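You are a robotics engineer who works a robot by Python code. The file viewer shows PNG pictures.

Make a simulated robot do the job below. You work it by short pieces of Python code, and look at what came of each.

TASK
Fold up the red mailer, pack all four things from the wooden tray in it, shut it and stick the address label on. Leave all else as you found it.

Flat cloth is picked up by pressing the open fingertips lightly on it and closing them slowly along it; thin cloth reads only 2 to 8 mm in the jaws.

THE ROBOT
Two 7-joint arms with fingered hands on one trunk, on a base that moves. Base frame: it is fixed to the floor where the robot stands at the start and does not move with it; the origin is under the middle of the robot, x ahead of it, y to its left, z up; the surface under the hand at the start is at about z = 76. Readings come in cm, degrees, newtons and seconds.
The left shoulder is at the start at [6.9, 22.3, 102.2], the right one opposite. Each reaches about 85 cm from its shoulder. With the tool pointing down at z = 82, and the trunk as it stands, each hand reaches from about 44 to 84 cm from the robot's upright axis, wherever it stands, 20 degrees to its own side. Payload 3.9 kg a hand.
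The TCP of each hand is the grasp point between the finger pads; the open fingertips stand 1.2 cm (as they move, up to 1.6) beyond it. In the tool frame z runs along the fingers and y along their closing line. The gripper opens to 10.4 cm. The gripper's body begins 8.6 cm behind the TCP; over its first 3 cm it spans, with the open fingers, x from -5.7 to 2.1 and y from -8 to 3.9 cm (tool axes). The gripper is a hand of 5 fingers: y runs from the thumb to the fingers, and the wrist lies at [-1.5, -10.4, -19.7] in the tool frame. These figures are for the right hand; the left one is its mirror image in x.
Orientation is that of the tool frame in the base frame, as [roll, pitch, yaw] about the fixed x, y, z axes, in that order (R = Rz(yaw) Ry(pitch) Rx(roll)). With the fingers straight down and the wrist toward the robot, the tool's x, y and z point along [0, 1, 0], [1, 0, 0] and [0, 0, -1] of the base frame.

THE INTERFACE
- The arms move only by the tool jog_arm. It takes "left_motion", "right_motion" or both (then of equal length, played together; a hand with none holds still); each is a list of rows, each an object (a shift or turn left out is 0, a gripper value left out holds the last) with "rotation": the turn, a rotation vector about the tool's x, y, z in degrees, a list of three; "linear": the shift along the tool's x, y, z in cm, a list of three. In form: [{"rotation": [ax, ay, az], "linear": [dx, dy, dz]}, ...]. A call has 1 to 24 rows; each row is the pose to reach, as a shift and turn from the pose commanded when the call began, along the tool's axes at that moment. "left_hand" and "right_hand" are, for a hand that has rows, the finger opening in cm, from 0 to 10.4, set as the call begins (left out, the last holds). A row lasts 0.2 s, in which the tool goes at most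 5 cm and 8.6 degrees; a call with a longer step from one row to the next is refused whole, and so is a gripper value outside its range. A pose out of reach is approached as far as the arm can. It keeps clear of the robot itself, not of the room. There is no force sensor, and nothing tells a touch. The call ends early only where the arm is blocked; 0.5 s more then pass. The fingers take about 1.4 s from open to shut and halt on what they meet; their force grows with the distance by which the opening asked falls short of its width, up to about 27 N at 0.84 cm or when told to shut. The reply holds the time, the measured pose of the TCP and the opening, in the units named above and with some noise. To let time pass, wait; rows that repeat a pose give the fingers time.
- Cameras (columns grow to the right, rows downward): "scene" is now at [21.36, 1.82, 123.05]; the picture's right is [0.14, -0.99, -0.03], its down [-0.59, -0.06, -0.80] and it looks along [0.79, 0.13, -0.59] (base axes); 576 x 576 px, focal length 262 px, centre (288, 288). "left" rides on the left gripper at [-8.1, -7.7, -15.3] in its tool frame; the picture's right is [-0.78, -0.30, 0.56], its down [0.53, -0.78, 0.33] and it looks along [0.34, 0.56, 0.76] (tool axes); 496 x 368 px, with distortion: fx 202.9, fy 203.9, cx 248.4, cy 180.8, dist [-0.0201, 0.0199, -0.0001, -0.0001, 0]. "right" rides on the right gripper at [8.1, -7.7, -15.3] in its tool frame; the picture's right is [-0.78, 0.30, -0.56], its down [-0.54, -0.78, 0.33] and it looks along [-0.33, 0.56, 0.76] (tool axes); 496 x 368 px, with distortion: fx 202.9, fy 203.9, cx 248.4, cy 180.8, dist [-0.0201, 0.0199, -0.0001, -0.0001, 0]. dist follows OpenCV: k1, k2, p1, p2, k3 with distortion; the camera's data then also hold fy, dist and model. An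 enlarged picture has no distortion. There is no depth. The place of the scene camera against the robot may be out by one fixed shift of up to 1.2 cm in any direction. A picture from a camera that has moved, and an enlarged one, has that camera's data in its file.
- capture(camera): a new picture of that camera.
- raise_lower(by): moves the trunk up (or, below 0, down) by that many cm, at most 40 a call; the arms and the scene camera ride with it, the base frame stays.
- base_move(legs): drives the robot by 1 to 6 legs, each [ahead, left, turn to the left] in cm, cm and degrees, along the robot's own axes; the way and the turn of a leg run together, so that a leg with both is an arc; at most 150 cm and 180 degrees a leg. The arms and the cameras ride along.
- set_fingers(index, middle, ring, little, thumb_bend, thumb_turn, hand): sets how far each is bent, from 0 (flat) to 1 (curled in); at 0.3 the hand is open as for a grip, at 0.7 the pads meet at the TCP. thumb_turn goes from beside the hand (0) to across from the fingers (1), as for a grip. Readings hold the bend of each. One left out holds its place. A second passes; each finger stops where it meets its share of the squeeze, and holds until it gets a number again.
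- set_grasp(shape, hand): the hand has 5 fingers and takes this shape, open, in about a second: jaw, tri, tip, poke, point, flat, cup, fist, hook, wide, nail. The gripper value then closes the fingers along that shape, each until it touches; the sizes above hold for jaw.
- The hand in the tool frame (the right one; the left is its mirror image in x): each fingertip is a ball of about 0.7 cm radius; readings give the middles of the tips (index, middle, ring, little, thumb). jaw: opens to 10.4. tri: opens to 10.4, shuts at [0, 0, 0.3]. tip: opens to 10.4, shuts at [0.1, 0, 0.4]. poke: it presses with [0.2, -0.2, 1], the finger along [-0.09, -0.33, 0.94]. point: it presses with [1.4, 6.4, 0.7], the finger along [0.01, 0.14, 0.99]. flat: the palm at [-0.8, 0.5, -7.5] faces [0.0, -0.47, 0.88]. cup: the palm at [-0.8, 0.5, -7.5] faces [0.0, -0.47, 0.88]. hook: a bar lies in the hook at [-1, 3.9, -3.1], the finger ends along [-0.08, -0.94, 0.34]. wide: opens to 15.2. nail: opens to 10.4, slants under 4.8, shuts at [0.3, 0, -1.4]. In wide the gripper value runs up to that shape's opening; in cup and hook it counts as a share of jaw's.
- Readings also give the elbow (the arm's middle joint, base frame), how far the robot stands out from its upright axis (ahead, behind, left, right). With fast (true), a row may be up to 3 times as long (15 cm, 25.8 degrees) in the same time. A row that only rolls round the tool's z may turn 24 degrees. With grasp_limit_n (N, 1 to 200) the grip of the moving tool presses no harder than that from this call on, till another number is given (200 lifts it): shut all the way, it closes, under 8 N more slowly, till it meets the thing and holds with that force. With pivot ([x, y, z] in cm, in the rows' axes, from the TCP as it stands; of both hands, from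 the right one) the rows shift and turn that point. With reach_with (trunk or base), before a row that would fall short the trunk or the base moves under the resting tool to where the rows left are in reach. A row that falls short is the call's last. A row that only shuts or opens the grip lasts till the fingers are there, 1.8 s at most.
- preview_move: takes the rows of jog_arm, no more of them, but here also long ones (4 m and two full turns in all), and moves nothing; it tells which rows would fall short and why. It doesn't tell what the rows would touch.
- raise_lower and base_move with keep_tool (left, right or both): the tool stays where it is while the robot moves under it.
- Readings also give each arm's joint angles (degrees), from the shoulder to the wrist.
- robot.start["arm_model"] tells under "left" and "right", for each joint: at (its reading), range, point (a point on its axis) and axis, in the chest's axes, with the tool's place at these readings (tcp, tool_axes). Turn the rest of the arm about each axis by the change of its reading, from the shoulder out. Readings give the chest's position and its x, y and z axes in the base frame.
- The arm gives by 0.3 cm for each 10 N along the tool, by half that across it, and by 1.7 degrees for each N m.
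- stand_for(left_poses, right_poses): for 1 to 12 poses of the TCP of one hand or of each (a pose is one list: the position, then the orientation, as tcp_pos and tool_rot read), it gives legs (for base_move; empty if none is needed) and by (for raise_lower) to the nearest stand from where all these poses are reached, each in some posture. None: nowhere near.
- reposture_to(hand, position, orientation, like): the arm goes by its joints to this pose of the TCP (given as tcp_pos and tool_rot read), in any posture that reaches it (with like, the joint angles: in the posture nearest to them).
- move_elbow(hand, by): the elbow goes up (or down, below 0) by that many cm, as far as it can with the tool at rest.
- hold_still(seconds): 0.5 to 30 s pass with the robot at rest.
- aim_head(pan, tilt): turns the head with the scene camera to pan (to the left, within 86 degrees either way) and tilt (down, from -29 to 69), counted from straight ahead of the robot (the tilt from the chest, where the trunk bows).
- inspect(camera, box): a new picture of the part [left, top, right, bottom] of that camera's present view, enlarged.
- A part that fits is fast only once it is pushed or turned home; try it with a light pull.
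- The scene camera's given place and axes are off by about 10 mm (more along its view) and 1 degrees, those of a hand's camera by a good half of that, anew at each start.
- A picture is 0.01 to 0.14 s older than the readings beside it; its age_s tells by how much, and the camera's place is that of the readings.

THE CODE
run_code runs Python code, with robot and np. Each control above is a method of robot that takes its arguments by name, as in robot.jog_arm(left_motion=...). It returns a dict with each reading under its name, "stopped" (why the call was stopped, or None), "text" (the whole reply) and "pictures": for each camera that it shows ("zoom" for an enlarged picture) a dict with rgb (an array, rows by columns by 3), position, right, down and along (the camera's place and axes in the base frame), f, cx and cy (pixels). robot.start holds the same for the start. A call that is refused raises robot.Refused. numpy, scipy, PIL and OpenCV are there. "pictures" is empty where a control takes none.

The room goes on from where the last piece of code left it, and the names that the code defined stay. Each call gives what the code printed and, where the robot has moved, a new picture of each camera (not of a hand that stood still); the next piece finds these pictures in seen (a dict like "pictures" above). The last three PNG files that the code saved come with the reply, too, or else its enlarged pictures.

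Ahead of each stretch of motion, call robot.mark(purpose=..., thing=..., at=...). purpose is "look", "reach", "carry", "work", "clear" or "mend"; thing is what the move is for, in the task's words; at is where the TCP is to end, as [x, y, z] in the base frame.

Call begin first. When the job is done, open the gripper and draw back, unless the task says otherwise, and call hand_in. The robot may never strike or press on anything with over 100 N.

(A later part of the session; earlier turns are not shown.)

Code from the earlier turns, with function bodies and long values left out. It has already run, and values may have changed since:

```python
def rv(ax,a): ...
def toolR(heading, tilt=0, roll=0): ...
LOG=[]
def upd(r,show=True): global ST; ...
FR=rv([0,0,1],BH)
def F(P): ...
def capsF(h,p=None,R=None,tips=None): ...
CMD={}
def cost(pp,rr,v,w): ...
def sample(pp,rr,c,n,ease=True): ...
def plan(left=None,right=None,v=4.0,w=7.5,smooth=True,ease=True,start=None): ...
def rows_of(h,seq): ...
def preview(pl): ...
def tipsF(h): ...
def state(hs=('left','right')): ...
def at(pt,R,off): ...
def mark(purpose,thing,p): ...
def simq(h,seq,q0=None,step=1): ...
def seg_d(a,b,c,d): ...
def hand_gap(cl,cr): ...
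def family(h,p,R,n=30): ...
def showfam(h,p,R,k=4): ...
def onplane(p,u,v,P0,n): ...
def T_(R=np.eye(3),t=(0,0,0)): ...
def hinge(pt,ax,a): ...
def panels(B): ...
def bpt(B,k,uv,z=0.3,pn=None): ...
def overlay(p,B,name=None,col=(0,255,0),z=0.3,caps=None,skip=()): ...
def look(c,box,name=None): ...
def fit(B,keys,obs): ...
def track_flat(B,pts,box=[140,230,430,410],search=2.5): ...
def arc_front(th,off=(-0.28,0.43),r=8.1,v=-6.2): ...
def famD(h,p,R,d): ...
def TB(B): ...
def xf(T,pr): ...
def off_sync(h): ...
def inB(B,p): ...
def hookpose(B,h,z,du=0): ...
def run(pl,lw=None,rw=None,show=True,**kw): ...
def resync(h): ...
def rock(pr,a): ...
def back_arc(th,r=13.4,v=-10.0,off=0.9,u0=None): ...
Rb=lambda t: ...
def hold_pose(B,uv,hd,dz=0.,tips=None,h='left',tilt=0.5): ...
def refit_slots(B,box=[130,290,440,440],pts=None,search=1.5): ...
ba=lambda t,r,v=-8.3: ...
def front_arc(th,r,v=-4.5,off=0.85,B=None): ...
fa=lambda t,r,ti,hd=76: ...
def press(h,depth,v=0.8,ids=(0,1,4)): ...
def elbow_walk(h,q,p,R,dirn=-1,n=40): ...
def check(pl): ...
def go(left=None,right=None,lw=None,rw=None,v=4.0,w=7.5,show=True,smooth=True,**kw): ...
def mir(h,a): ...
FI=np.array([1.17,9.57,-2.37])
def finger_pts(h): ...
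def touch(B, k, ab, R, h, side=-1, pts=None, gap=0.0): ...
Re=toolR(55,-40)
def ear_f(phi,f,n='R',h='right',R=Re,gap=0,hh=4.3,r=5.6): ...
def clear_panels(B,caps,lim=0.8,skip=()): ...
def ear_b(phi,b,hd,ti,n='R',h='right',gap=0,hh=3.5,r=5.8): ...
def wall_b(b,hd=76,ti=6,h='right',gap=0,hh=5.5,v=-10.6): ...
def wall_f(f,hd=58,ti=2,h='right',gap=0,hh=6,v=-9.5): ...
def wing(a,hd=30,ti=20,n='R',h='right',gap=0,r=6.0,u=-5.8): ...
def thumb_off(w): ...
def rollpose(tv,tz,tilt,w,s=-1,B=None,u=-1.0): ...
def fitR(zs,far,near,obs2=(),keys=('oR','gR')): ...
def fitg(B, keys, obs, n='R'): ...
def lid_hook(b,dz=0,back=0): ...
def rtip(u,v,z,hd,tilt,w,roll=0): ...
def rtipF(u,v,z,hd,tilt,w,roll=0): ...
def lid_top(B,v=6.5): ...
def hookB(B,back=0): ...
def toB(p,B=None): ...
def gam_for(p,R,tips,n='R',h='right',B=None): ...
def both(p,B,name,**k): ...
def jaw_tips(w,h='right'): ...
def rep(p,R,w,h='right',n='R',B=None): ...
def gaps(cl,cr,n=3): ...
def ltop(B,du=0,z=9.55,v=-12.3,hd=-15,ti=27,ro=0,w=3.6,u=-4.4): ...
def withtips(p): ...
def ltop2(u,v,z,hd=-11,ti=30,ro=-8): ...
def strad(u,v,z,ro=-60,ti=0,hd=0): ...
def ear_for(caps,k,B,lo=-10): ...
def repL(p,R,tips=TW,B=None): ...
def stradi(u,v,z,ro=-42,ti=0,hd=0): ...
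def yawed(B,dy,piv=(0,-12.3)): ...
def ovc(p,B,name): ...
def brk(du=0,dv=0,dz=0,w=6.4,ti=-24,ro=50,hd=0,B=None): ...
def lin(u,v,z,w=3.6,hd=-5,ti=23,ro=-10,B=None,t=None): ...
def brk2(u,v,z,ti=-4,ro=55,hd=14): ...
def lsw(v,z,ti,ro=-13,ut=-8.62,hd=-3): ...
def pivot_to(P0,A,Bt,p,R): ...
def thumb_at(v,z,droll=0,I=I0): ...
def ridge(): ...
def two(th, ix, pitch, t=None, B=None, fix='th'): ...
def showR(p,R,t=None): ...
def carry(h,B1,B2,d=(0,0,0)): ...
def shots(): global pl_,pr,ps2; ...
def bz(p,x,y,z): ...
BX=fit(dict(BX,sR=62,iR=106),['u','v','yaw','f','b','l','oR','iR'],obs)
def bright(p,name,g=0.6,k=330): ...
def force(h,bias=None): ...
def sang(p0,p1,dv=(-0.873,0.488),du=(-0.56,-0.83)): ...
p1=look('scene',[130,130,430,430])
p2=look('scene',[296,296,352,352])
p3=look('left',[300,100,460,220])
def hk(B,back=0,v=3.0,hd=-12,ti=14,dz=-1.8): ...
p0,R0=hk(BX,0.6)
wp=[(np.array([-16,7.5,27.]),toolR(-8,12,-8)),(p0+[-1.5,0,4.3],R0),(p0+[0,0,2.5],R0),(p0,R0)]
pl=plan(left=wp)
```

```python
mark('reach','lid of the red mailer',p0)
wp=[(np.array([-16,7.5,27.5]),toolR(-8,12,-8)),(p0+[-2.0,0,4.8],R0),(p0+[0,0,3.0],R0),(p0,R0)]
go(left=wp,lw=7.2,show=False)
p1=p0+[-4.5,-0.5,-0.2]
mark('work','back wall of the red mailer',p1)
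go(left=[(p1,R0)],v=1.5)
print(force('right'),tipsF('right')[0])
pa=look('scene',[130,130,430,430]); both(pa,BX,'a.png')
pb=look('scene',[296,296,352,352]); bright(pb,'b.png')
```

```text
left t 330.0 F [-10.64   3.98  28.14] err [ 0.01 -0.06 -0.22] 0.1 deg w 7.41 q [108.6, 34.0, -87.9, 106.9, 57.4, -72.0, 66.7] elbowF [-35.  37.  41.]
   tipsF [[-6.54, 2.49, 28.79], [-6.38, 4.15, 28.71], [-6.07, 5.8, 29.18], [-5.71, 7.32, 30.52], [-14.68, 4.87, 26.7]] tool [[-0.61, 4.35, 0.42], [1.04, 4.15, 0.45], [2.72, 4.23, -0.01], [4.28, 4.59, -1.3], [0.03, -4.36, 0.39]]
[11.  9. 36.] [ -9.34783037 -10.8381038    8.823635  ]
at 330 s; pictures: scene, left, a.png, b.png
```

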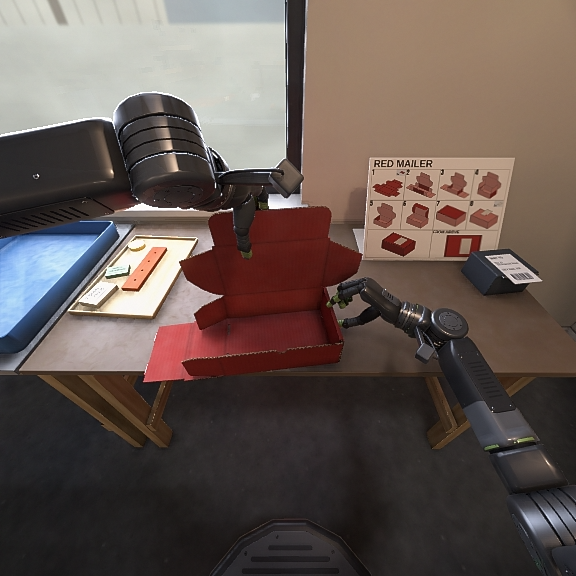

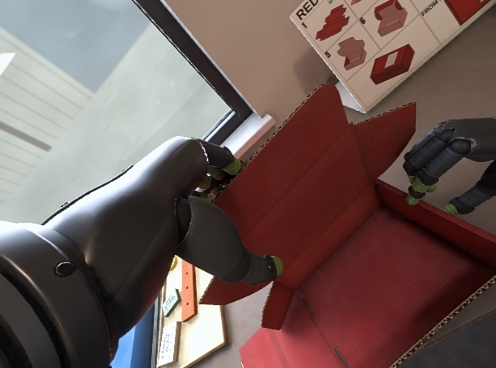

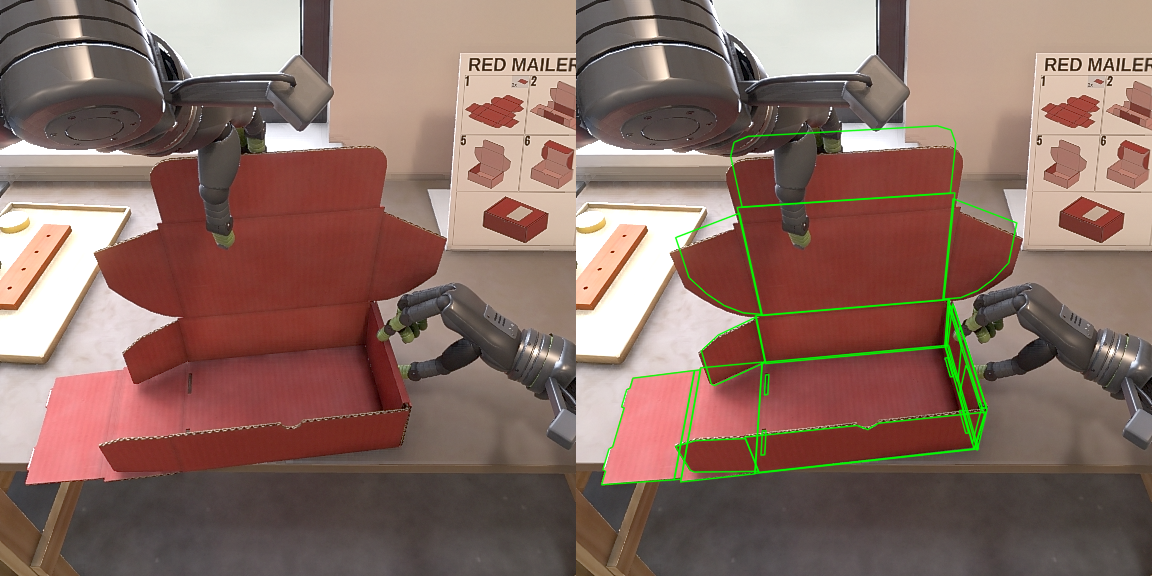

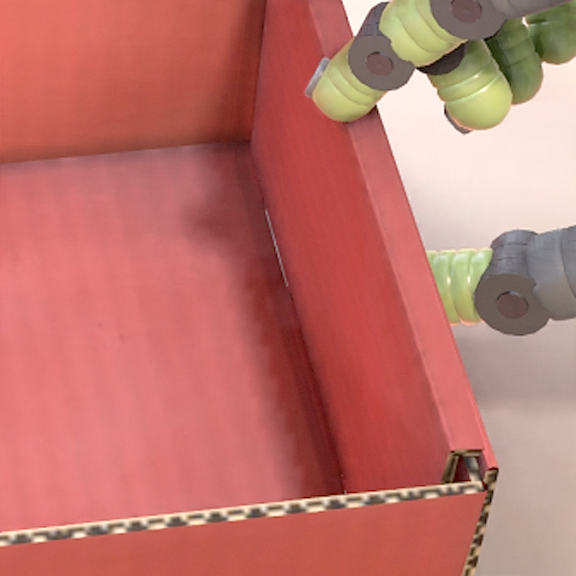

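```python
pz=look('scene',[312,312,336,336]); bright(pz,'a.png')
pl_=look('left',[370,180,496,300]); bright(pl_,'b.png')
pz2=look('scene',[322,326,350,354]); bright(pz2,'c.png')
print(toB(tipsF('right')[0]),toB(tipsF('right')[4]))
```

```text
[  2.01974016 -11.74661471   8.823635  ] [ -0.48263443 -13.30436253   4.88300775]
at 330 s; pictures: a.png, b.png, c.png
```

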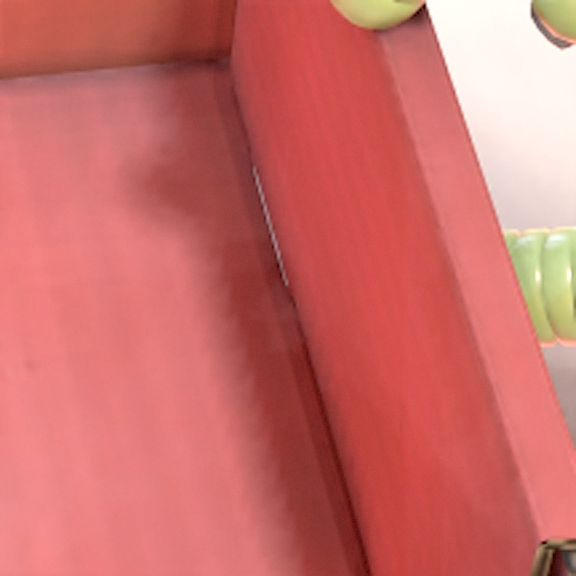

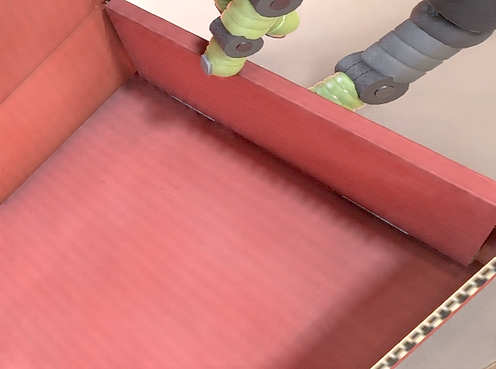

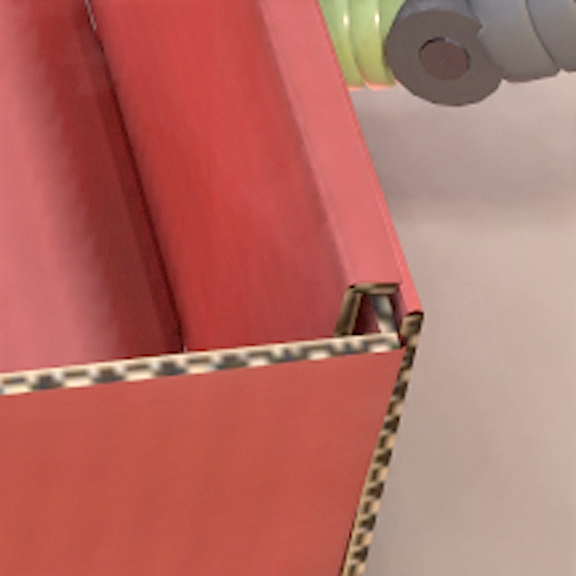

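```python
pc,Rc=CMD['right']; pl0,Rl0=CMD['left']
d=rv([0,0,1],BX['yaw'])@np.array([0.0,-0.12,-0.3])
mark('work','right inner wall of the red mailer',pc+d)
go(right=[(pc+d,Rc)],left=[(pl0+[-1.5,-0.2,-0.1],Rl0)],v=0.6,show=False)
print(force('right'),toB(tipsF('right')[0]),toB(tipsF('right')[4]),ST['right_bend'])
pz=look('scene',[312,312,336,336]); pz2=look('scene',[322,326,350,354]); pb=look('scene',[296,296,352,352])
bright(pz,'a.png'); bright(pz2,'b.png'); bright(pb,'c.png')
```

```text
[13.  2. 45.] [  2.08226363 -11.96823468   8.81049743] [ -0.53066095 -13.62034062   4.73837623] [0.7, 0.81, 0.81, 0.81, 0.47, 0.95]
at 332 s; pictures: scene, left, a.png, b.png, c.png
```

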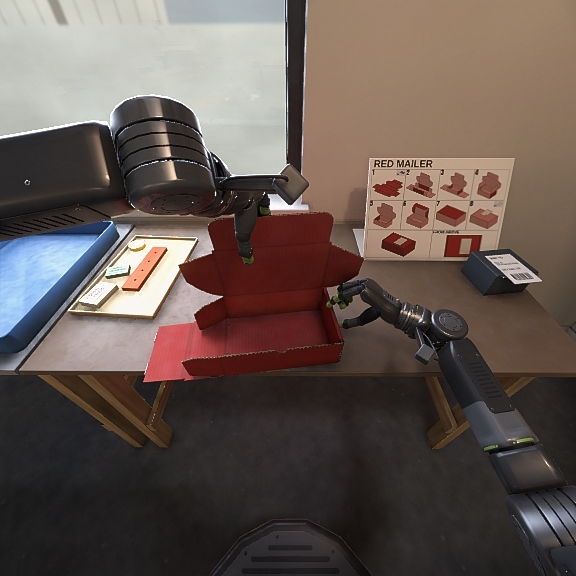

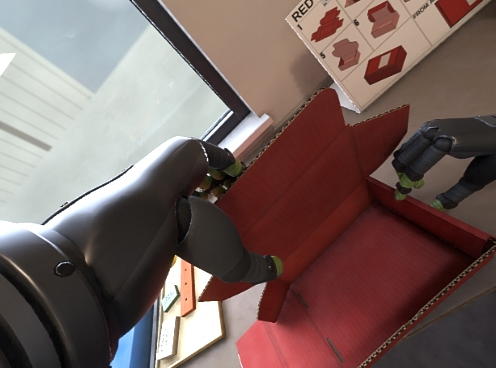

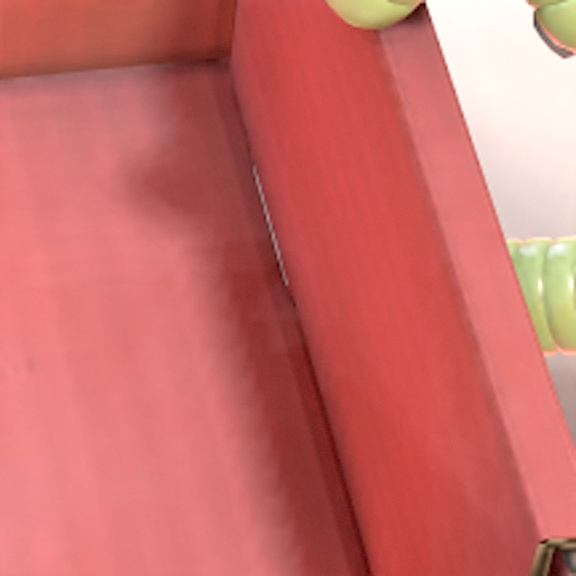

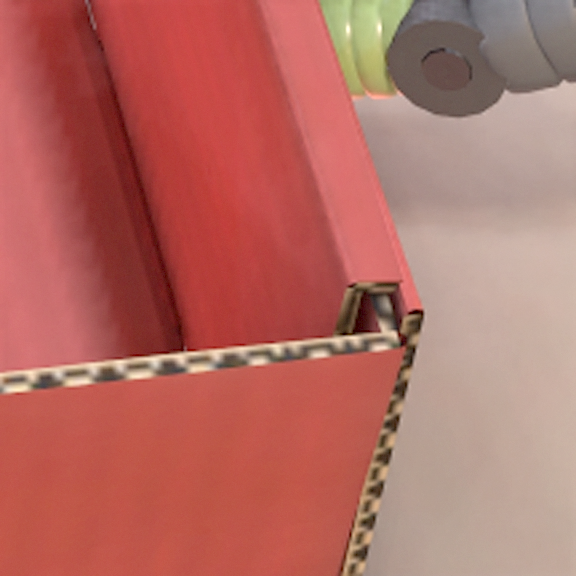

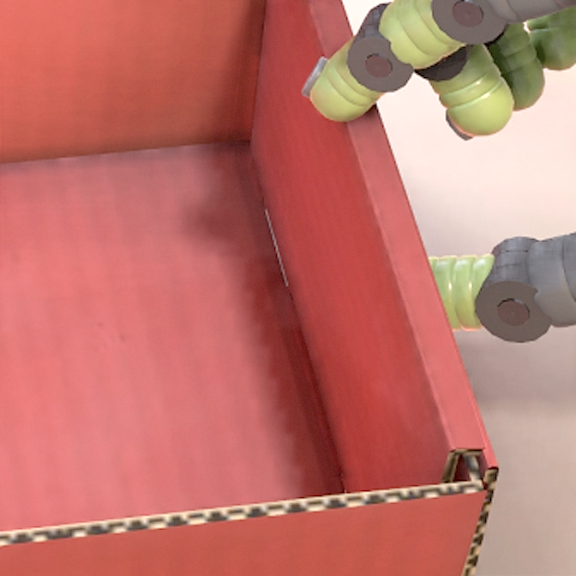

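```python
pc,Rc=CMD['right']
d=rv([0,0,1],BX['yaw'])@np.array([0.12,0.0,0.72])
mark('clear','right inner wall of the red mailer',pc+d)
go(right=[(pc+d,Rc)],v=0.4,show=False)
print(force('right'),toB(tipsF('right')[0]),toB(tipsF('right')[4]),ST['right_bend'])
pz=look('scene',[312,312,336,336]); pz2=look('scene',[322,326,350,354]); pb=look('scene',[296,296,352,352])
bright(pz,'a.png'); bright(pz2,'b.png'); bright(pb,'c.png')
```

```text
[-4.  7. 19.] [  1.81321467 -11.88341396   8.93155225] [ -0.7235495  -13.42675299   4.90773166] [0.71, 0.81, 0.81, 0.81, 0.46, 0.95]
at 333 s; pictures: scene, a.png, b.png, c.png
```

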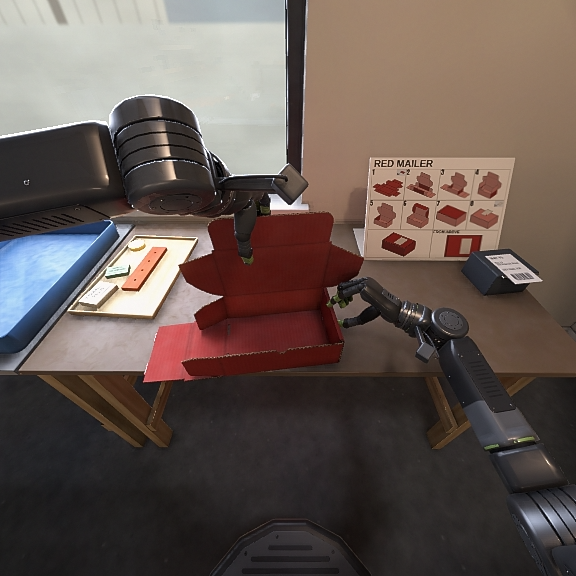

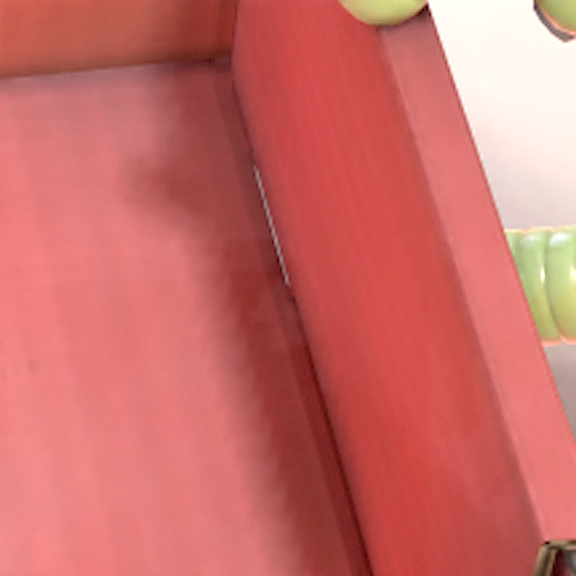

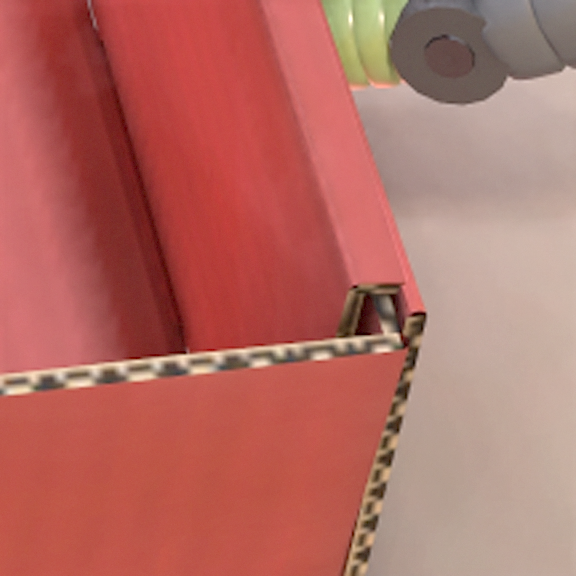

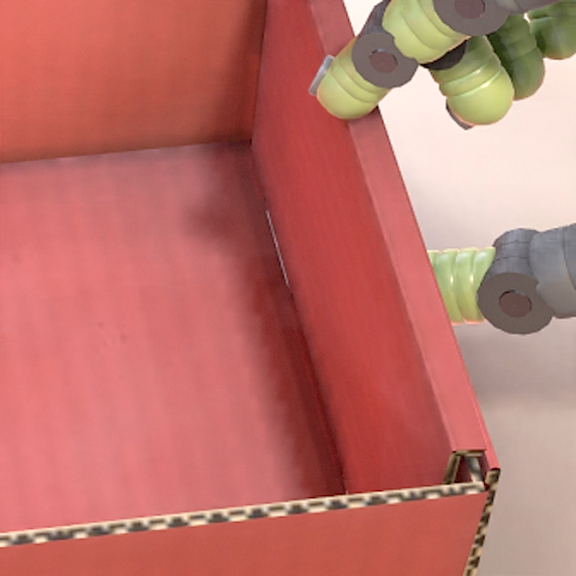

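```python
pc,Rc=CMD['right']
d=rv([0,0,1],BX['yaw'])@np.array([0.0,-0.03,0.6])
go(right=[(pc+d,Rc)],v=0.4,show=False)
print(force('right'),toB(tipsF('right')[0]),toB(tipsF('right')[4]),ST['right_bend'])
pz=look('scene',[312,312,336,336]); pz2=look('scene',[322,326,350,354]); pb=look('scene',[296,296,352,352])
bright(pz,'a.png'); bright(pz2,'b.png'); bright(pb,'c.png')
```

```text
[ 2. 12. 10.] [  1.72779227 -12.07003783   9.00434749] [ -0.57559593 -13.26492767   5.28192341] [0.72, 0.81, 0.81, 0.81, 0.5, 0.97]
at 334 s; pictures: scene, right, a.png, b.png, c.png
```

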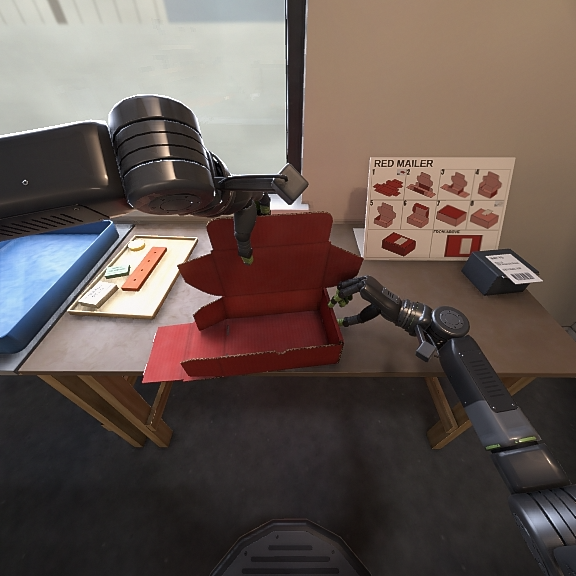

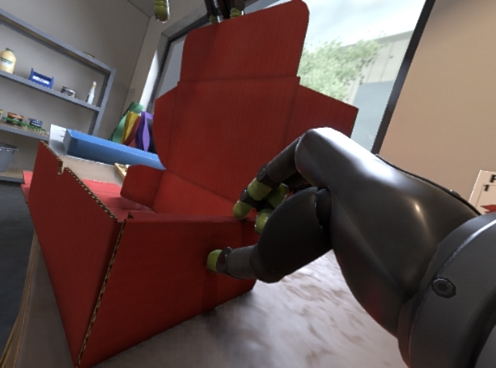

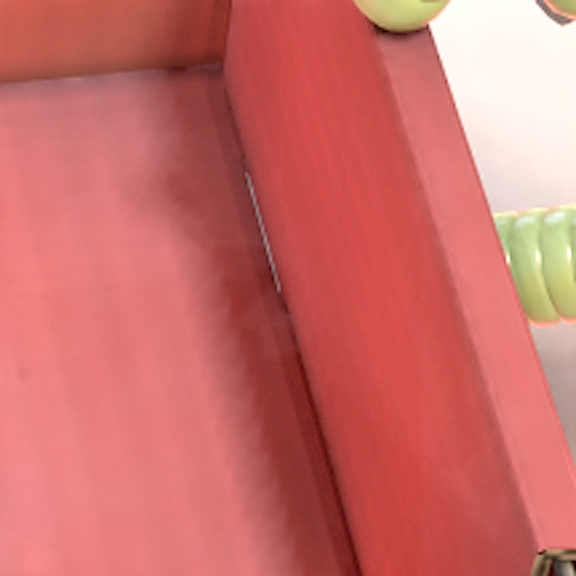

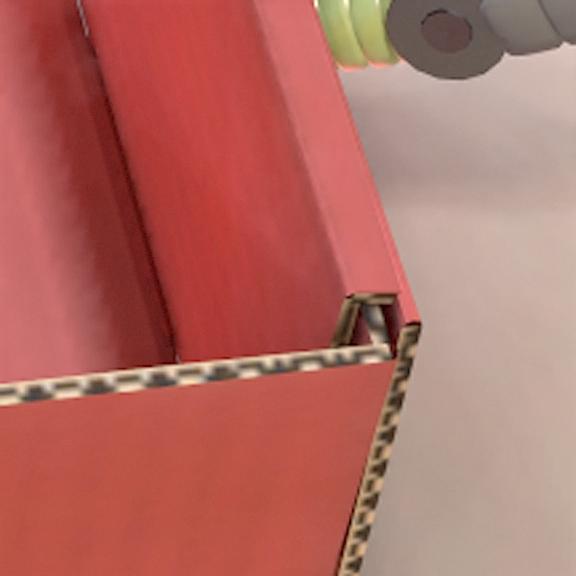

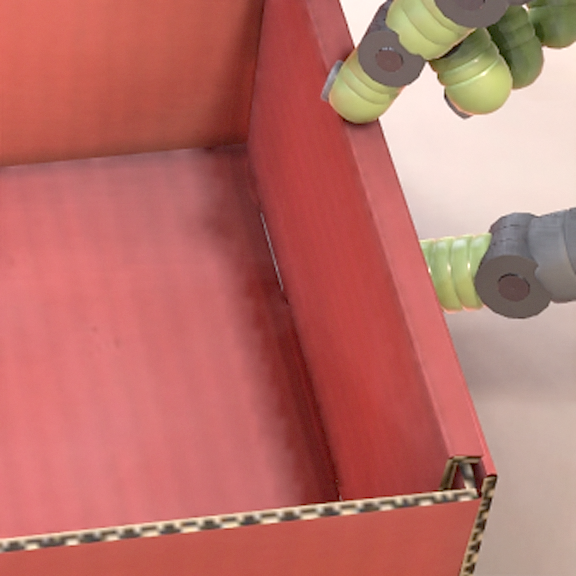

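```python
import re,json
from scipy.spatial.transform import Rotation as _Rt
def parse(t):
    d={}
    for l in t.split('\n'):
        if ': ' in l:
            k,v=l.split(': ',1)
            try: d[k]=json.loads(v)
            except: d[k]=v
    return d
def htr(R):
    # invert toolR
    R0=np.array([[0,1,0],[1,0,0],[0,0,-1]],float).T
    a=_Rt.from_matrix(R@R0.T).as_euler('ZXY',degrees=True); return np.array([a[0],-a[2],a[1]]).round(0)
for t in LOG:
    d=parse(t)
    if 'time_s' not in d or d['time_s']<85: continue
    s='%5.0f'%d['time_s']
    for h in ('left','right'):
        R=FR.T@_Rt.from_euler('xyz',d[h+'_tool_rot'],degrees=True).as_matrix()
        s+=' |%s %s %s %s %.1f'%(h[0],F(np.array(d[h+'_tcp_pos'])).round(1).tolist(),htr(R).astype(int).tolist(),d[h+'_shape'][:4],d[h+'_width'])
    print(s)
```

```text
6.7, 1.4] [-90, 1, 0] jaw 4.9 |r [-28.8, -15.8, 9.9] [54, -40, 0] fing 12.0
  140 |l [-16.9, 6.6, 1.4] [-90, 0, 0] jaw 5.0 |r [-23.7, -23.6, 15.6] [55, -40, 0] fing 12.6
  143 |l [-16.8, 6.5, 1.4] [-89, 0, 0] jaw 5.0 |r [-6.5, -27.2, 3.1] [72, -20, 0] fing 12.4
  147 |l [-16.8, 6.5, 1.4] [-90, 0, 0] jaw 4.9 |r [-18.6, -14.1, 6.8] [40, -36, 0] fing 12.2
  149 |l [-16.8, 6.7, 1.4] [-89, 0, 0] jaw 4.9 |r [-17.1, -12.8, 5.2] [38, -34, 0] fing 11.7
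  152 |l [-16.9, 6.5, 1.3] [-90, 0, 0] jaw 5.0 |r [-21.8, -25.3, 10.9] [52, -25, 0] fing 12.6
  155 |l [-16.8, 6.7, 1.4] [-90, 0, 0] jaw 5.1 |r [-5.2, -19.6, -1.0] [76, 6, 0] fing 12.6
  157 |l [-16.8, 6.6, 1.4] [-90, 0, 0] jaw 5.0 |r [-9.8, -19.7, 2.2] [76, 6, 0] fing 12.7
  160 |l [-16.8, 6.7, 1.4] [-90, 0, 0] jaw 5.0 |r [-7.5, -26.7, 0.7] [76, 6, 0] fing 12.6
  163 |l [-16.8, 6.7, 1.4] [-90, 0, 0] jaw 4.9 |r [-34.1, -18.0, 1.8] [58, 2, 0] fing 12.6
  165 |l [-16.8, 6.7, 1.4] [-90, 0, 0] jaw 5.0 |r [-30.5, -18.0, 3.4] [58, 2, 0] fing 12.8
  168 |l [-16.8, 6.7, 1.3] [-90, 0, 0] jaw 5.0 |r [-30.8, -23.7, -6.8] [28, 10, 0] fing 12.5
  171 |l [-16.8, 6.7, 1.4] [-90, 0, 0] jaw 5.0 |r [-30.1, -20.0, 3.5] [37, 2, 0] fing 11.9
  174 |l [-16.9, 6.6, 1.4] [-90, 0, 0] jaw 5.1 |r [-26.8, -33.1, 7.6] [62, 22, 0] fing 12.4
  177 |l [-16.8, 6.6, 1.4] [-90, 0, 0] jaw 5.0 |r [-18.4, -28.1, 6.3] [91, 52, 0] jaw 8.1
  180 |l [-16.8, 6.6, 1.4] [-90, 1, 0] jaw 4.9 |r [-18.4, -15.1, 7.9] [91, 52, 0] jaw 8.0
  182 |l [-16.8, 6.7, 1.4] [-89, 0, 0] jaw 4.9 |r [-18.3, -10.6, 9.4] [91, 50, 0] jaw 8.1
  183 |l [-16.8, 6.6, 1.5] [-90, 0, 0] jaw 4.9 |r [-18.3, -9.7, 8.5] [91, 38, 0] jaw 8.1
  185 |l [-16.8, 6.5, 1.5] [-89, 0, 1] jaw 5.0 |r [-18.4, -9.5, 8.3] [91, 26, -1] jaw 7.0
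  186 |l [-16.9, 6.7, 1.4] [-90, 0, 0] jaw 5.1 |r [-18.4, -9.0, 8.9] [91, 25, 0] jaw 6.6
  187 |l [-16.8, 6.5, 1.4] [-90, 0, 0] jaw 5.0 |r [-18.5, -10.2, 8.9] [91, 31, 0] jaw 6.7
  191 |l [-16.8, 6.6, 1.3] [-89, 0, 0] jaw 5.0 |r [-24.2, -7.3, 9.5] [12, 18, 0] jaw 10.1
  193 |l [-16.8, 6.6, 1.4] [-90, 0, 0] jaw 5.2 |r [-22.7, -7.0, 10.0] [11, 25, 0] jaw 3.5
  197 |l [-0.7, 6.5, 26.8] [-18, 12, 0] jaw 7.2 |r [-22.6, -6.9, 10.0] [11, 24, 0] jaw 3.6
  200 |l [-14.2, 7.4, 28.8] [-18, 12, 0] jaw 7.2 |r [-22.9, -6.9, 10.0] [12, 25, 0] jaw 3.6
  202 |l [-14.3, 7.4, 28.8] [-18, 12, 0] jaw 7.2 |r [-21.9, -7.1, 10.5] [12, 27, 0] jaw 6.9
  204 |l [-11.1, 7.3, 28.8] [-18, 12, 0] jaw 7.2 |r [-21.5, -7.2, 11.2] [12, 22, 0] jaw 8.0
  206 |l [-3.6, 7.2, 27.7] [-18, 12, 0] jaw 7.2 |r [-22.3, -7.4, 11.2] [12, 5, 0] jaw 10.1
  209 |l [-15.7, 7.7, 28.3] [-18, 12, 0] jaw 7.2 |r [-21.9, -7.1, 8.8] [12, 29, 0] jaw 10.1
  212 |l [-15.7, 7.7, 28.3] [-18, 12, 0] jaw 7.2 |r [-21.6, -7.9, 5.3] [12, 27, -8] fing 7.3
  216 |l [-15.7, 7.7, 28.3] [-18, 12, 0] jaw 7.1 |r [-20.6, -11.3, 6.7] [58, 6, -7] jaw 9.4
  220 |l [-15.7, 7.7, 28.3] [-18, 12, 0] jaw 7.1 |r [-18.4, -11.2, 6.1] [76, 7, -3] jaw 7.9
  221 |l [-15.7, 7.6, 28.3] [-18, 12, 0] jaw 7.1 |r [-17.4, -10.4, 5.4] [86, 10, 0] jaw 5.9
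  222 |l [-15.6, 7.7, 28.3] [-18, 12, 0] jaw 7.1 |r [-17.5, -10.9, 5.2] [90, 8, 0] jaw 4.8
  223 |l [-15.7, 7.7, 28.3] [-18, 12, 0] jaw 7.1 |r [-17.3, -11.4, 4.7] [92, 3, 0] jaw 4.0
  224 |l [-15.8, 7.8, 28.3] [-18, 12, 0] jaw 7.1 |r [-17.2, -11.9, 4.9] [95, -1, 0] jaw 3.2
  226 |l [-15.4, 6.7, 33.1] [-17, 13, 0] jaw 7.1 |r [-14.4, -11.8, 4.8] [95, -2, 0] jaw 3.1
  229 |l [-22.6, -12.8, 10.5] [-3, 30, -8] jaw 2.7 |r [-14.4, -11.9, 4.8] [95, -2, 0] jaw 3.0
  232 |l [-20.7, -13.5, 8.3] [0, 31, -8] jaw 3.1 |r [-14.5, -12.0, 4.9] [95, -2, 0] jaw 3.0
  236 |l [-19.9, 20.7, 11.1] [11, -3, -42] jaw 2.7 |r [-14.4, -11.8, 4.9] [95, -2, 0] jaw 2.7
  239 |l [-20.4, 16.1, 5.5] [10, -19, -42] wide 15.2 |r [-14.4, -11.8, 4.8] [95, -2, 0] jaw 2.3
  241 |l [-24.1, 16.3, 5.2] [14, -19, -42] wide 15.2 |r [-14.4, -11.8, 4.8] [95, -1, 0] jaw 2.4
  243 |l [-23.6, 14.4, 3.5] [16, 0, -42] wide 15.2 |r [-14.1, -11.9, 4.8] [95, -2, 0] jaw 2.4
  245 |l [-19.9, 16.6, 4.4] [11, 1, -42] wide 14.1 |r [-14.0, -10.8, 5.0] [95, -2, 0] jaw 3.8
  247 |l [-17.1, 13.5, 4.6] [9, 1, -42] wide 14.8 |r [-14.0, -11.0, 5.1] [95, -2, 0] jaw 4.3
  249 |l [-18.1, 16.8, 8.6] [8, 1, -42] wide 15.0 |r [-14.0, -11.0, 5.1] [95, -2, 0] jaw 4.3
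  252 |l [-20.9, -8.4, 6.4] [1, 26, -12] wide 3.6 |r [-13.0, -10.9, 6.4] [93, 12, 0] jaw 5.4
  256 |l [-20.9, -8.4, 6.5] [1, 26, -12] wide 3.7 |r [-5.9, -17.2, 7.0] [18, -4, 55] jaw 7.7
  258 |l [-20.9, -8.4, 6.5] [1, 26, -12] wide 3.7 |r [-5.8, -12.4, 6.4] [20, -4, 55] jaw 7.7
  259 |l [-18.9, -8.1, 6.5] [3, 22, -12] wide 3.7 |r [-7.3, -12.3, 6.3] [20, -4, 55] jaw 7.5
  262 |l [-18.3, -10.5, 4.4] [2, 10, -13] wide 3.3 |r [-7.4, -12.2, 6.2] [20, -4, 55] jaw 7.5
  263 |l [-18.4, -10.5, 4.4] [2, 10, -13] wide 3.4 |r [-7.9, -12.2, 6.4] [20, -4, 55] jaw 7.2
  264 |l [-18.4, -11.6, 4.0] [2, 10, -13] wide 3.4 |r [-8.0, -12.2, 6.3] [20, -4, 55] jaw 7.3
  268 |l [-18.2, -11.7, 3.7] [3, 10, -13] wide 3.5 |r [-7.6, -12.0, 7.9] [-2, -24, 50] jaw 7.1
  269 |l [-18.2, -11.8, 3.7] [3, 10, -13] wide 3.5 |r [-7.6, -12.0, 7.7] [-2, -24, 50] jaw 7.3
  271 |l [-18.3, -11.9, 3.7] [3, 10, -13] wide 3.5 |r [-7.8, -11.5, 8.1] [-1, -23, 50] jaw 7.4
  274 |l [-18.3, -11.9, 3.6] [3, 10, -13] wide 3.5 |r [-7.6, -11.6, 7.8] [-1, -24, 51] jaw 7.2
  277 |l [-18.1, -12.0, 3.6] [3, 10, -13] wide 3.4 |r [-8.1, -10.3, 7.6] [-1, -22, 51] jaw 7.5
  279 |l [-18.2, -12.0, 3.6] [3, 10, -13] wide 3.4 |r [-8.0, -9.9, 7.0] [-2, -23, 51] jaw 7.6
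  280 |l [-18.4, -11.6, 3.4] [3, 10, -13] wide 3.6 |r [-8.1, -9.9, 7.1] [-2, -23, 50] jaw 7.5
  282 |l [-18.5, -11.6, 3.4] [2, 10, -13] wide 3.6 |r [-8.0, -11.2, 9.0] [-1, -23, 51] jaw 7.1
  285 |l [-18.3, -11.5, 3.5] [2, 10, -13] wide 3.5 |r [-7.1, -12.5, 6.5] [23, -10, 54] jaw 7.4
  287 |l [-17.4, -11.5, 3.6] [-4, 10, -13] wide 3.7 |r [-7.0, -12.3, 6.4] [16, -10, 53] jaw 7.4
  288 |l [-16.1, -11.3, 3.4] [-2, 10, -13] wide 7.4 |r [-7.0, -12.3, 6.3] [16, -10, 53] jaw 7.7
  290 |l [-16.1, -11.6, 3.5] [-2, 10, -13] wide 7.1 |r [-7.2, -12.4, 6.3] [16, -10, 53] jaw 7.8
  292 |l [-15.9, -11.4, 3.5] [-2, 10, -13] wide 6.7 |r [-6.8, -14.0, 6.6] [-1, -5, 52] jaw 7.2
  299 |l [-15.9, -11.5, 3.5] [-2, 10, -13] wide 6.7 |r [-7.8, -12.3, 9.4] [54, 41, 32] fing 3.9
  301 |l [-16.1, -11.3, 3.4] [-2, 10, -13] wide 6.7 |r [-7.9, -12.2, 7.8] [54, 41, 32] fing 4.4
  303 |l [-15.9, -11.3, 3.3] [-2, 10, -13] wide 7.1 |r [-8.7, -13.0, 8.9] [62, 57, 26] fing 4.2
  305 |l [-15.9, -11.3, 3.3] [-1, 10, -13] wide 7.0 |r [-8.6, -13.3, 7.9] [61, 60, 28] fing 4.2
  306 |l [-16.1, -11.2, 3.3] [-2, 10, -13] wide 7.2 |r [-8.6, -13.4, 7.6] [61, 61, 28] fing 4.5
  308 |l [-16.2, -11.1, 3.4] [-2, 10, -13] wide 7.0 |r [-8.5, -13.4, 7.9] [61, 60, 28] fing 4.3
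  310 |l [-16.5, -10.8, 3.5] [-2, 10, -13] wide 6.9 |r [-8.7, -13.2, 8.0] [61, 61, 28] fing 4.2
  312 |l [-16.9, -9.5, 3.4] [-3, 10, -13] wide 7.0 |r [-8.7, -13.2, 8.0] [61, 61, 28] fing 4.1
  313 |l [-16.9, -9.5, 3.4] [-3, 10, -13] wide 7.0 |r [-9.1, -13.3, 8.4] [63, 68, 24] fing 3.4
  315 |l [-16.9, -9.5, 3.4] [-2, 10, -13] wide 7.0 |r [-9.0, -12.1, 9.3] [61, 59, 22] fing 2.9
  317 |l [-16.9, -9.5, 3.4] [-3, 10, -13] wide 7.0 |r [-9.2, -11.7, 8.9] [64, 58, 17] fing 3.1
  319 |l [-16.6, -10.0, 3.3] [-3, 10, -13] wide 6.9 |r [-9.1, -11.7, 8.9] [64, 58, 17] fing 3.1
  320 |l [-16.2, -10.1, 3.3] [-2, 10, -13] wide 7.5 |r [-9.2, -11.7, 8.8] [64, 58, 17] fing 3.1
  322 |l [-15.7, -9.8, 3.3] [-2, 9, -13] wide 7.4 |r [-9.2, -11.7, 8.7] [64, 58, 17] fing 3.3
  326 |l [-20.0, 9.9, 14.0] [0, 6, -22] wide 7.4 |r [-9.2, -11.8, 8.5] [64, 58, 16] fing 3.4
  328 |l [-6.0, 4.5, 28.3] [-12, 14, 0] wide 7.4 |r [-9.2, -11.7, 8.4] [64, 58, 16] fing 3.5
  330 |l [-10.6, 4.0, 28.1] [-12, 14, 0] wide 7.4 |r [-9.1, -11.5, 8.4] [64, 58, 16] fing 3.5
  332 |l [-12.2, 3.7, 28.1] [-12, 14, 0] wide 7.5 |r [-9.1, -11.9, 8.3] [64, 58, 16] fing 3.6
  333 |l [-12.0, 3.6, 28.1] [-12, 14, 0] wide 7.3 |r [-9.2, -11.7, 8.6] [64, 58, 16] fing 3.5
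  334 |l [-12.0, 3.6, 28.1] [-12, 14, 0] wide 7.3 |r [-9.1, -11.5, 9.0] [64, 57, 16] fing 3.0
at 334 s; pictures: none, as the robot has not moved
```

```python
for t in LOG:
    d=parse(t)
    if 'time_s' not in d or not 108<d['time_s']<150: continue
    s='%5.0f'%d['time_s']
    for h in ('left','right'):
        R=FR.T@_Rt.from_euler('xyz',d[h+'_tool_rot'],degrees=True).as_matrix()
        s+=' |%s %s %s %s %.1f'%(h[0],F(np.array(d[h+'_tcp_pos'])).round(1).tolist(),htr(R).astype(int).tolist(),d[h+'_shape'][:4],d[h+'_width'])
    print(s, d['left_joint angles'], d['right_joint angles'])
    last=d
print(last['right_bend'],last['right_fingertips'],last['robot x, y, heading'],last['chest position'])
print(FI, Re)
```

```text
108 |l [-16.2, 25.4, 1.3] [-26, 1, 1] jaw 8.0 |r [-7.2, -29.8, 5.8] [62, 12, 0] fing 16.7 [31.6, 51.1, -29.3, 104.9, 53.5, -62.9, 4.8] [76.0, 52.2, -79.3, 67.7, 125.0, -51.9, -65.4]
  113 |l [-16.9, 6.8, 2.7] [-89, 0, 0] jaw 5.0 |r [-43.0, -11.7, -8.8] [76, 22, 0] fing 16.7 [53.2, 27.6, -45.6, 85.6, 79.3, -80.5, -50.5] [58.3, 61.5, -117.7, 122.2, 104.5, 8.0, -66.6]
  115 |l [-16.9, 6.6, 1.4] [-89, 0, 0] jaw 5.0 |r [-39.8, -10.0, -8.4] [76, 22, 0] fing 16.7 [52.3, 27.1, -46.0, 84.3, 78.7, -79.2, -52.0] [63.0, 56.8, -117.9, 119.0, 110.3, 6.5, -66.6]
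  118 |l [-16.9, 6.5, 1.4] [-89, 1, 0] jaw 4.9 |r [-31.5, -11.1, 1.6] [77, 9, 0] fing 16.7 [52.3, 27.2, -45.8, 84.4, 78.8, -79.2, -51.8] [113.2, 41.3, -147.1, 123.9, 156.8, 4.5, -78.9]
  119 |l [-16.8, 6.5, 1.4] [-89, 0, 0] jaw 4.9 |r [-31.2, -11.8, 2.3] [82, 8, 5] fing 16.7 [52.5, 27.2, -46.0, 84.5, 78.5, -79.4, -51.6] [113.7, 41.8, -144.5, 118.2, 157.3, -10.5, -77.8]
  124 |l [-16.9, 6.5, 1.5] [-89, 0, 1] jaw 5.0 |r [-27.9, -12.1, -0.1] [78, 4, -1] fing 16.7 [52.3, 27.1, -46.0, 84.2, 78.6, -79.1, -52.1] [58.0, 52.4, -75.4, 115.1, 77.7, -46.1, -23.7]
  128 |l [-16.7, 6.6, 1.4] [-90, 0, 0] jaw 5.1 |r [-35.5, -25.5, 15.5] [55, -35, 0] fing 16.7 [52.3, 27.0, -46.0, 84.0, 78.7, -79.1, -52.3] [82.9, 58.4, -70.0, 130.4, 90.8, -99.8, 16.5]
  136 |l [-16.9, 6.7, 1.4] [-90, 1, 0] jaw 4.9 |r [-28.8, -15.8, 9.9] [54, -40, 0] fing 12.0 [52.3, 27.1, -45.8, 84.1, 79.1, -79.3, -52.3] [80.2, 33.5, -77.5, 109.5, 80.4, -101.0, 19.9]
  140 |l [-16.9, 6.6, 1.4] [-90, 0, 0] jaw 5.0 |r [-23.7, -23.6, 15.6] [55, -40, 0] fing 12.6 [52.6, 27.1, -46.1, 84.2, 78.6, -79.6, -51.8] [89.7, 41.8, -77.6, 100.7, 87.7, -102.6, 4.0]
  143 |l [-16.8, 6.5, 1.4] [-89, 0, 0] jaw 5.0 |r [-6.5, -27.2, 3.1] [72, -20, 0] fing 12.4 [52.5, 27.1, -46.0, 84.4, 78.7, -79.5, -51.8] [78.4, 31.5, -73.2, 55.1, 86.9, -77.4, -51.5]
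  147 |l [-16.8, 6.5, 1.4] [-90, 0, 0] jaw 4.9 |r [-18.6, -14.1, 6.8] [40, -36, 0] fing 12.2 [52.6, 27.2, -45.9, 84.6, 78.9, -79.6, -51.7] [82.1, 26.9, -80.6, 85.1, 77.7, -91.5, 17.4]
  149 |l [-16.8, 6.7, 1.4] [-89, 0, 0] jaw 4.9 |r [-17.1, -12.8, 5.2] [38, -34, 0] fing 11.7 [52.5, 27.1, -45.9, 84.3, 78.8, -79.5, -51.7] [81.5, 25.1, -81.7, 81.7, 76.3, -87.8, 18.4]
[0.04, 1.0, 1.0, 1.0, 0.39, 0.22] [[2.03, 9.1, -1.91], [-1.06, -0.71, -5.74], [-2.49, -1.01, -6.31], [-3.74, -0.88, -6.75], [9.05, -1.66, -4.62]] [-0.7, 50.81, -6.4] [-0.96, 50.51, 111.47]
[ 1.17  9.57 -2.37] [[-0.81915204  0.43938504 -0.36868783]
 [ 0.57357644  0.62750687 -0.52654078]
 [ 0.         -0.64278761 -0.76604444]]
at 334 s; pictures: none, as the robot has not moved
```

```python
pl0,Rl0=CMD['left']
pe=pl0+[5.5,0.6,5.0]
mark('clear','lid of the red mailer',pe)
go(left=[(pl0+[5.2,0.6,0.4],Rl0),(pl0+[5.9,0.7,2.0],Rl0),(pe,Rl0)],v=2.2,show=False)
pz0=look('scene',[296,296,352,352])
pc,Rc=CMD['right']
d=rv([0,0,1],BX['yaw'])@np.array([0.0,-1.0,1.5])
mark('clear','right wall of the red mailer',pc+d)
go(right=[(pc+d,Rc)],v=0.7,show=False)
print(force('right'),toB(tipsF('right')[0]),toB(tipsF('right')[4]),ST['right_bend'])
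pz2=look('scene',[322,326,350,354]); pb=look('scene',[296,296,352,352])
bright(pz0,'a.png'); bright(pz2,'b.png'); bright(pb,'c.png')
```

```text
[0. 9. 6.] [  1.77795661 -13.15343525  10.49455813] [ -0.75637561 -14.22911906   6.76838522] [0.72, 0.81, 0.81, 0.81, 0.5, 0.97]
at 338 s; pictures: scene, right, left, a.png, b.png, c.png
```

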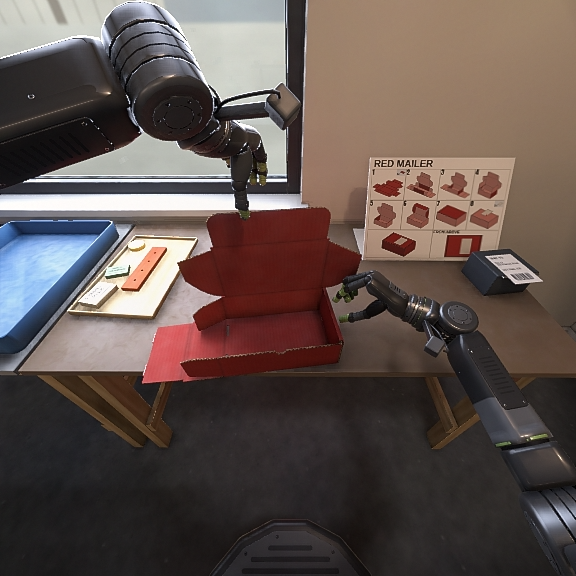

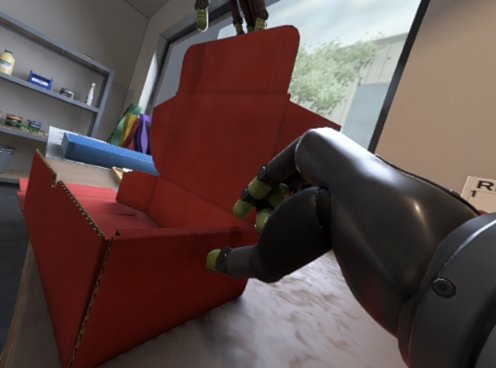

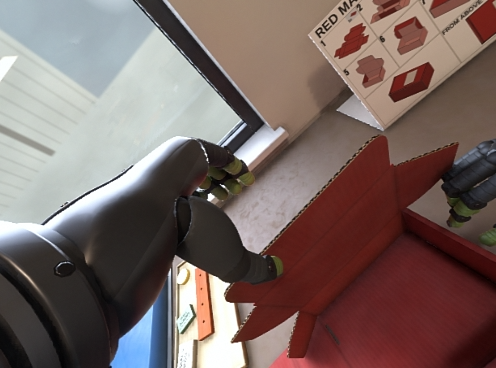

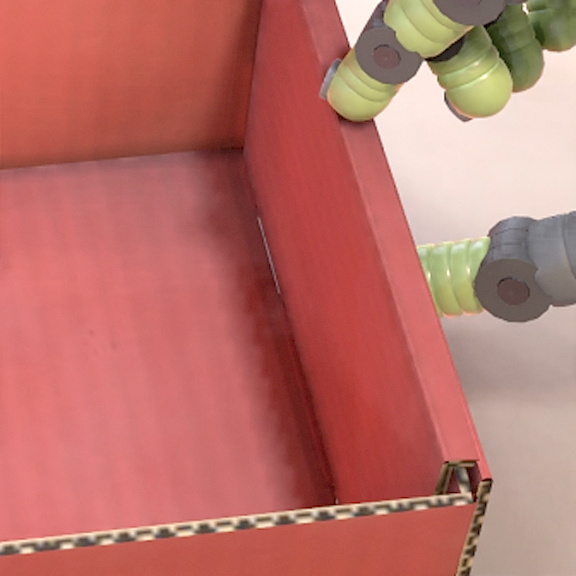

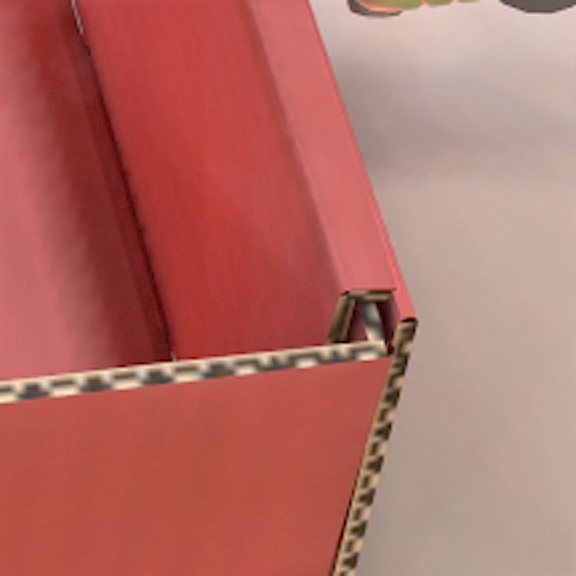

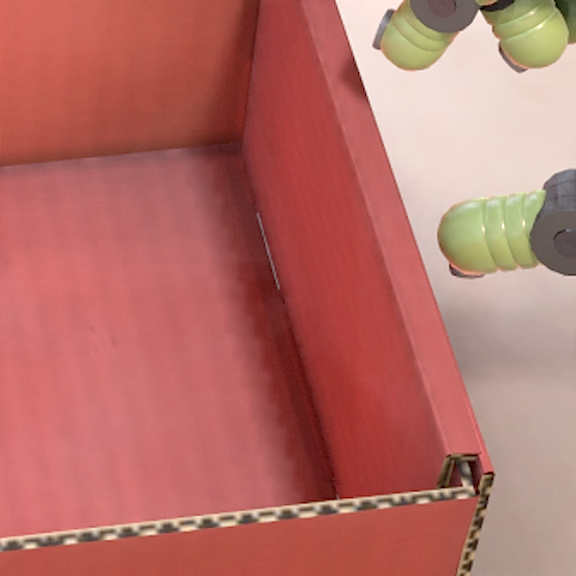

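```python
BX.update(sR=86,iR=94,b=86,l=6)
pA=look('scene',[130,280,250,400]); pB=look('scene',[240,270,360,390]); pC=look('scene',[170,180,380,390])
both(pA,BX,'a.png'); both(pB,BX,'b.png'); both(pC,BX,'c.png')
```

```text
at 338 s; pictures: a.png, b.png, c.png
```

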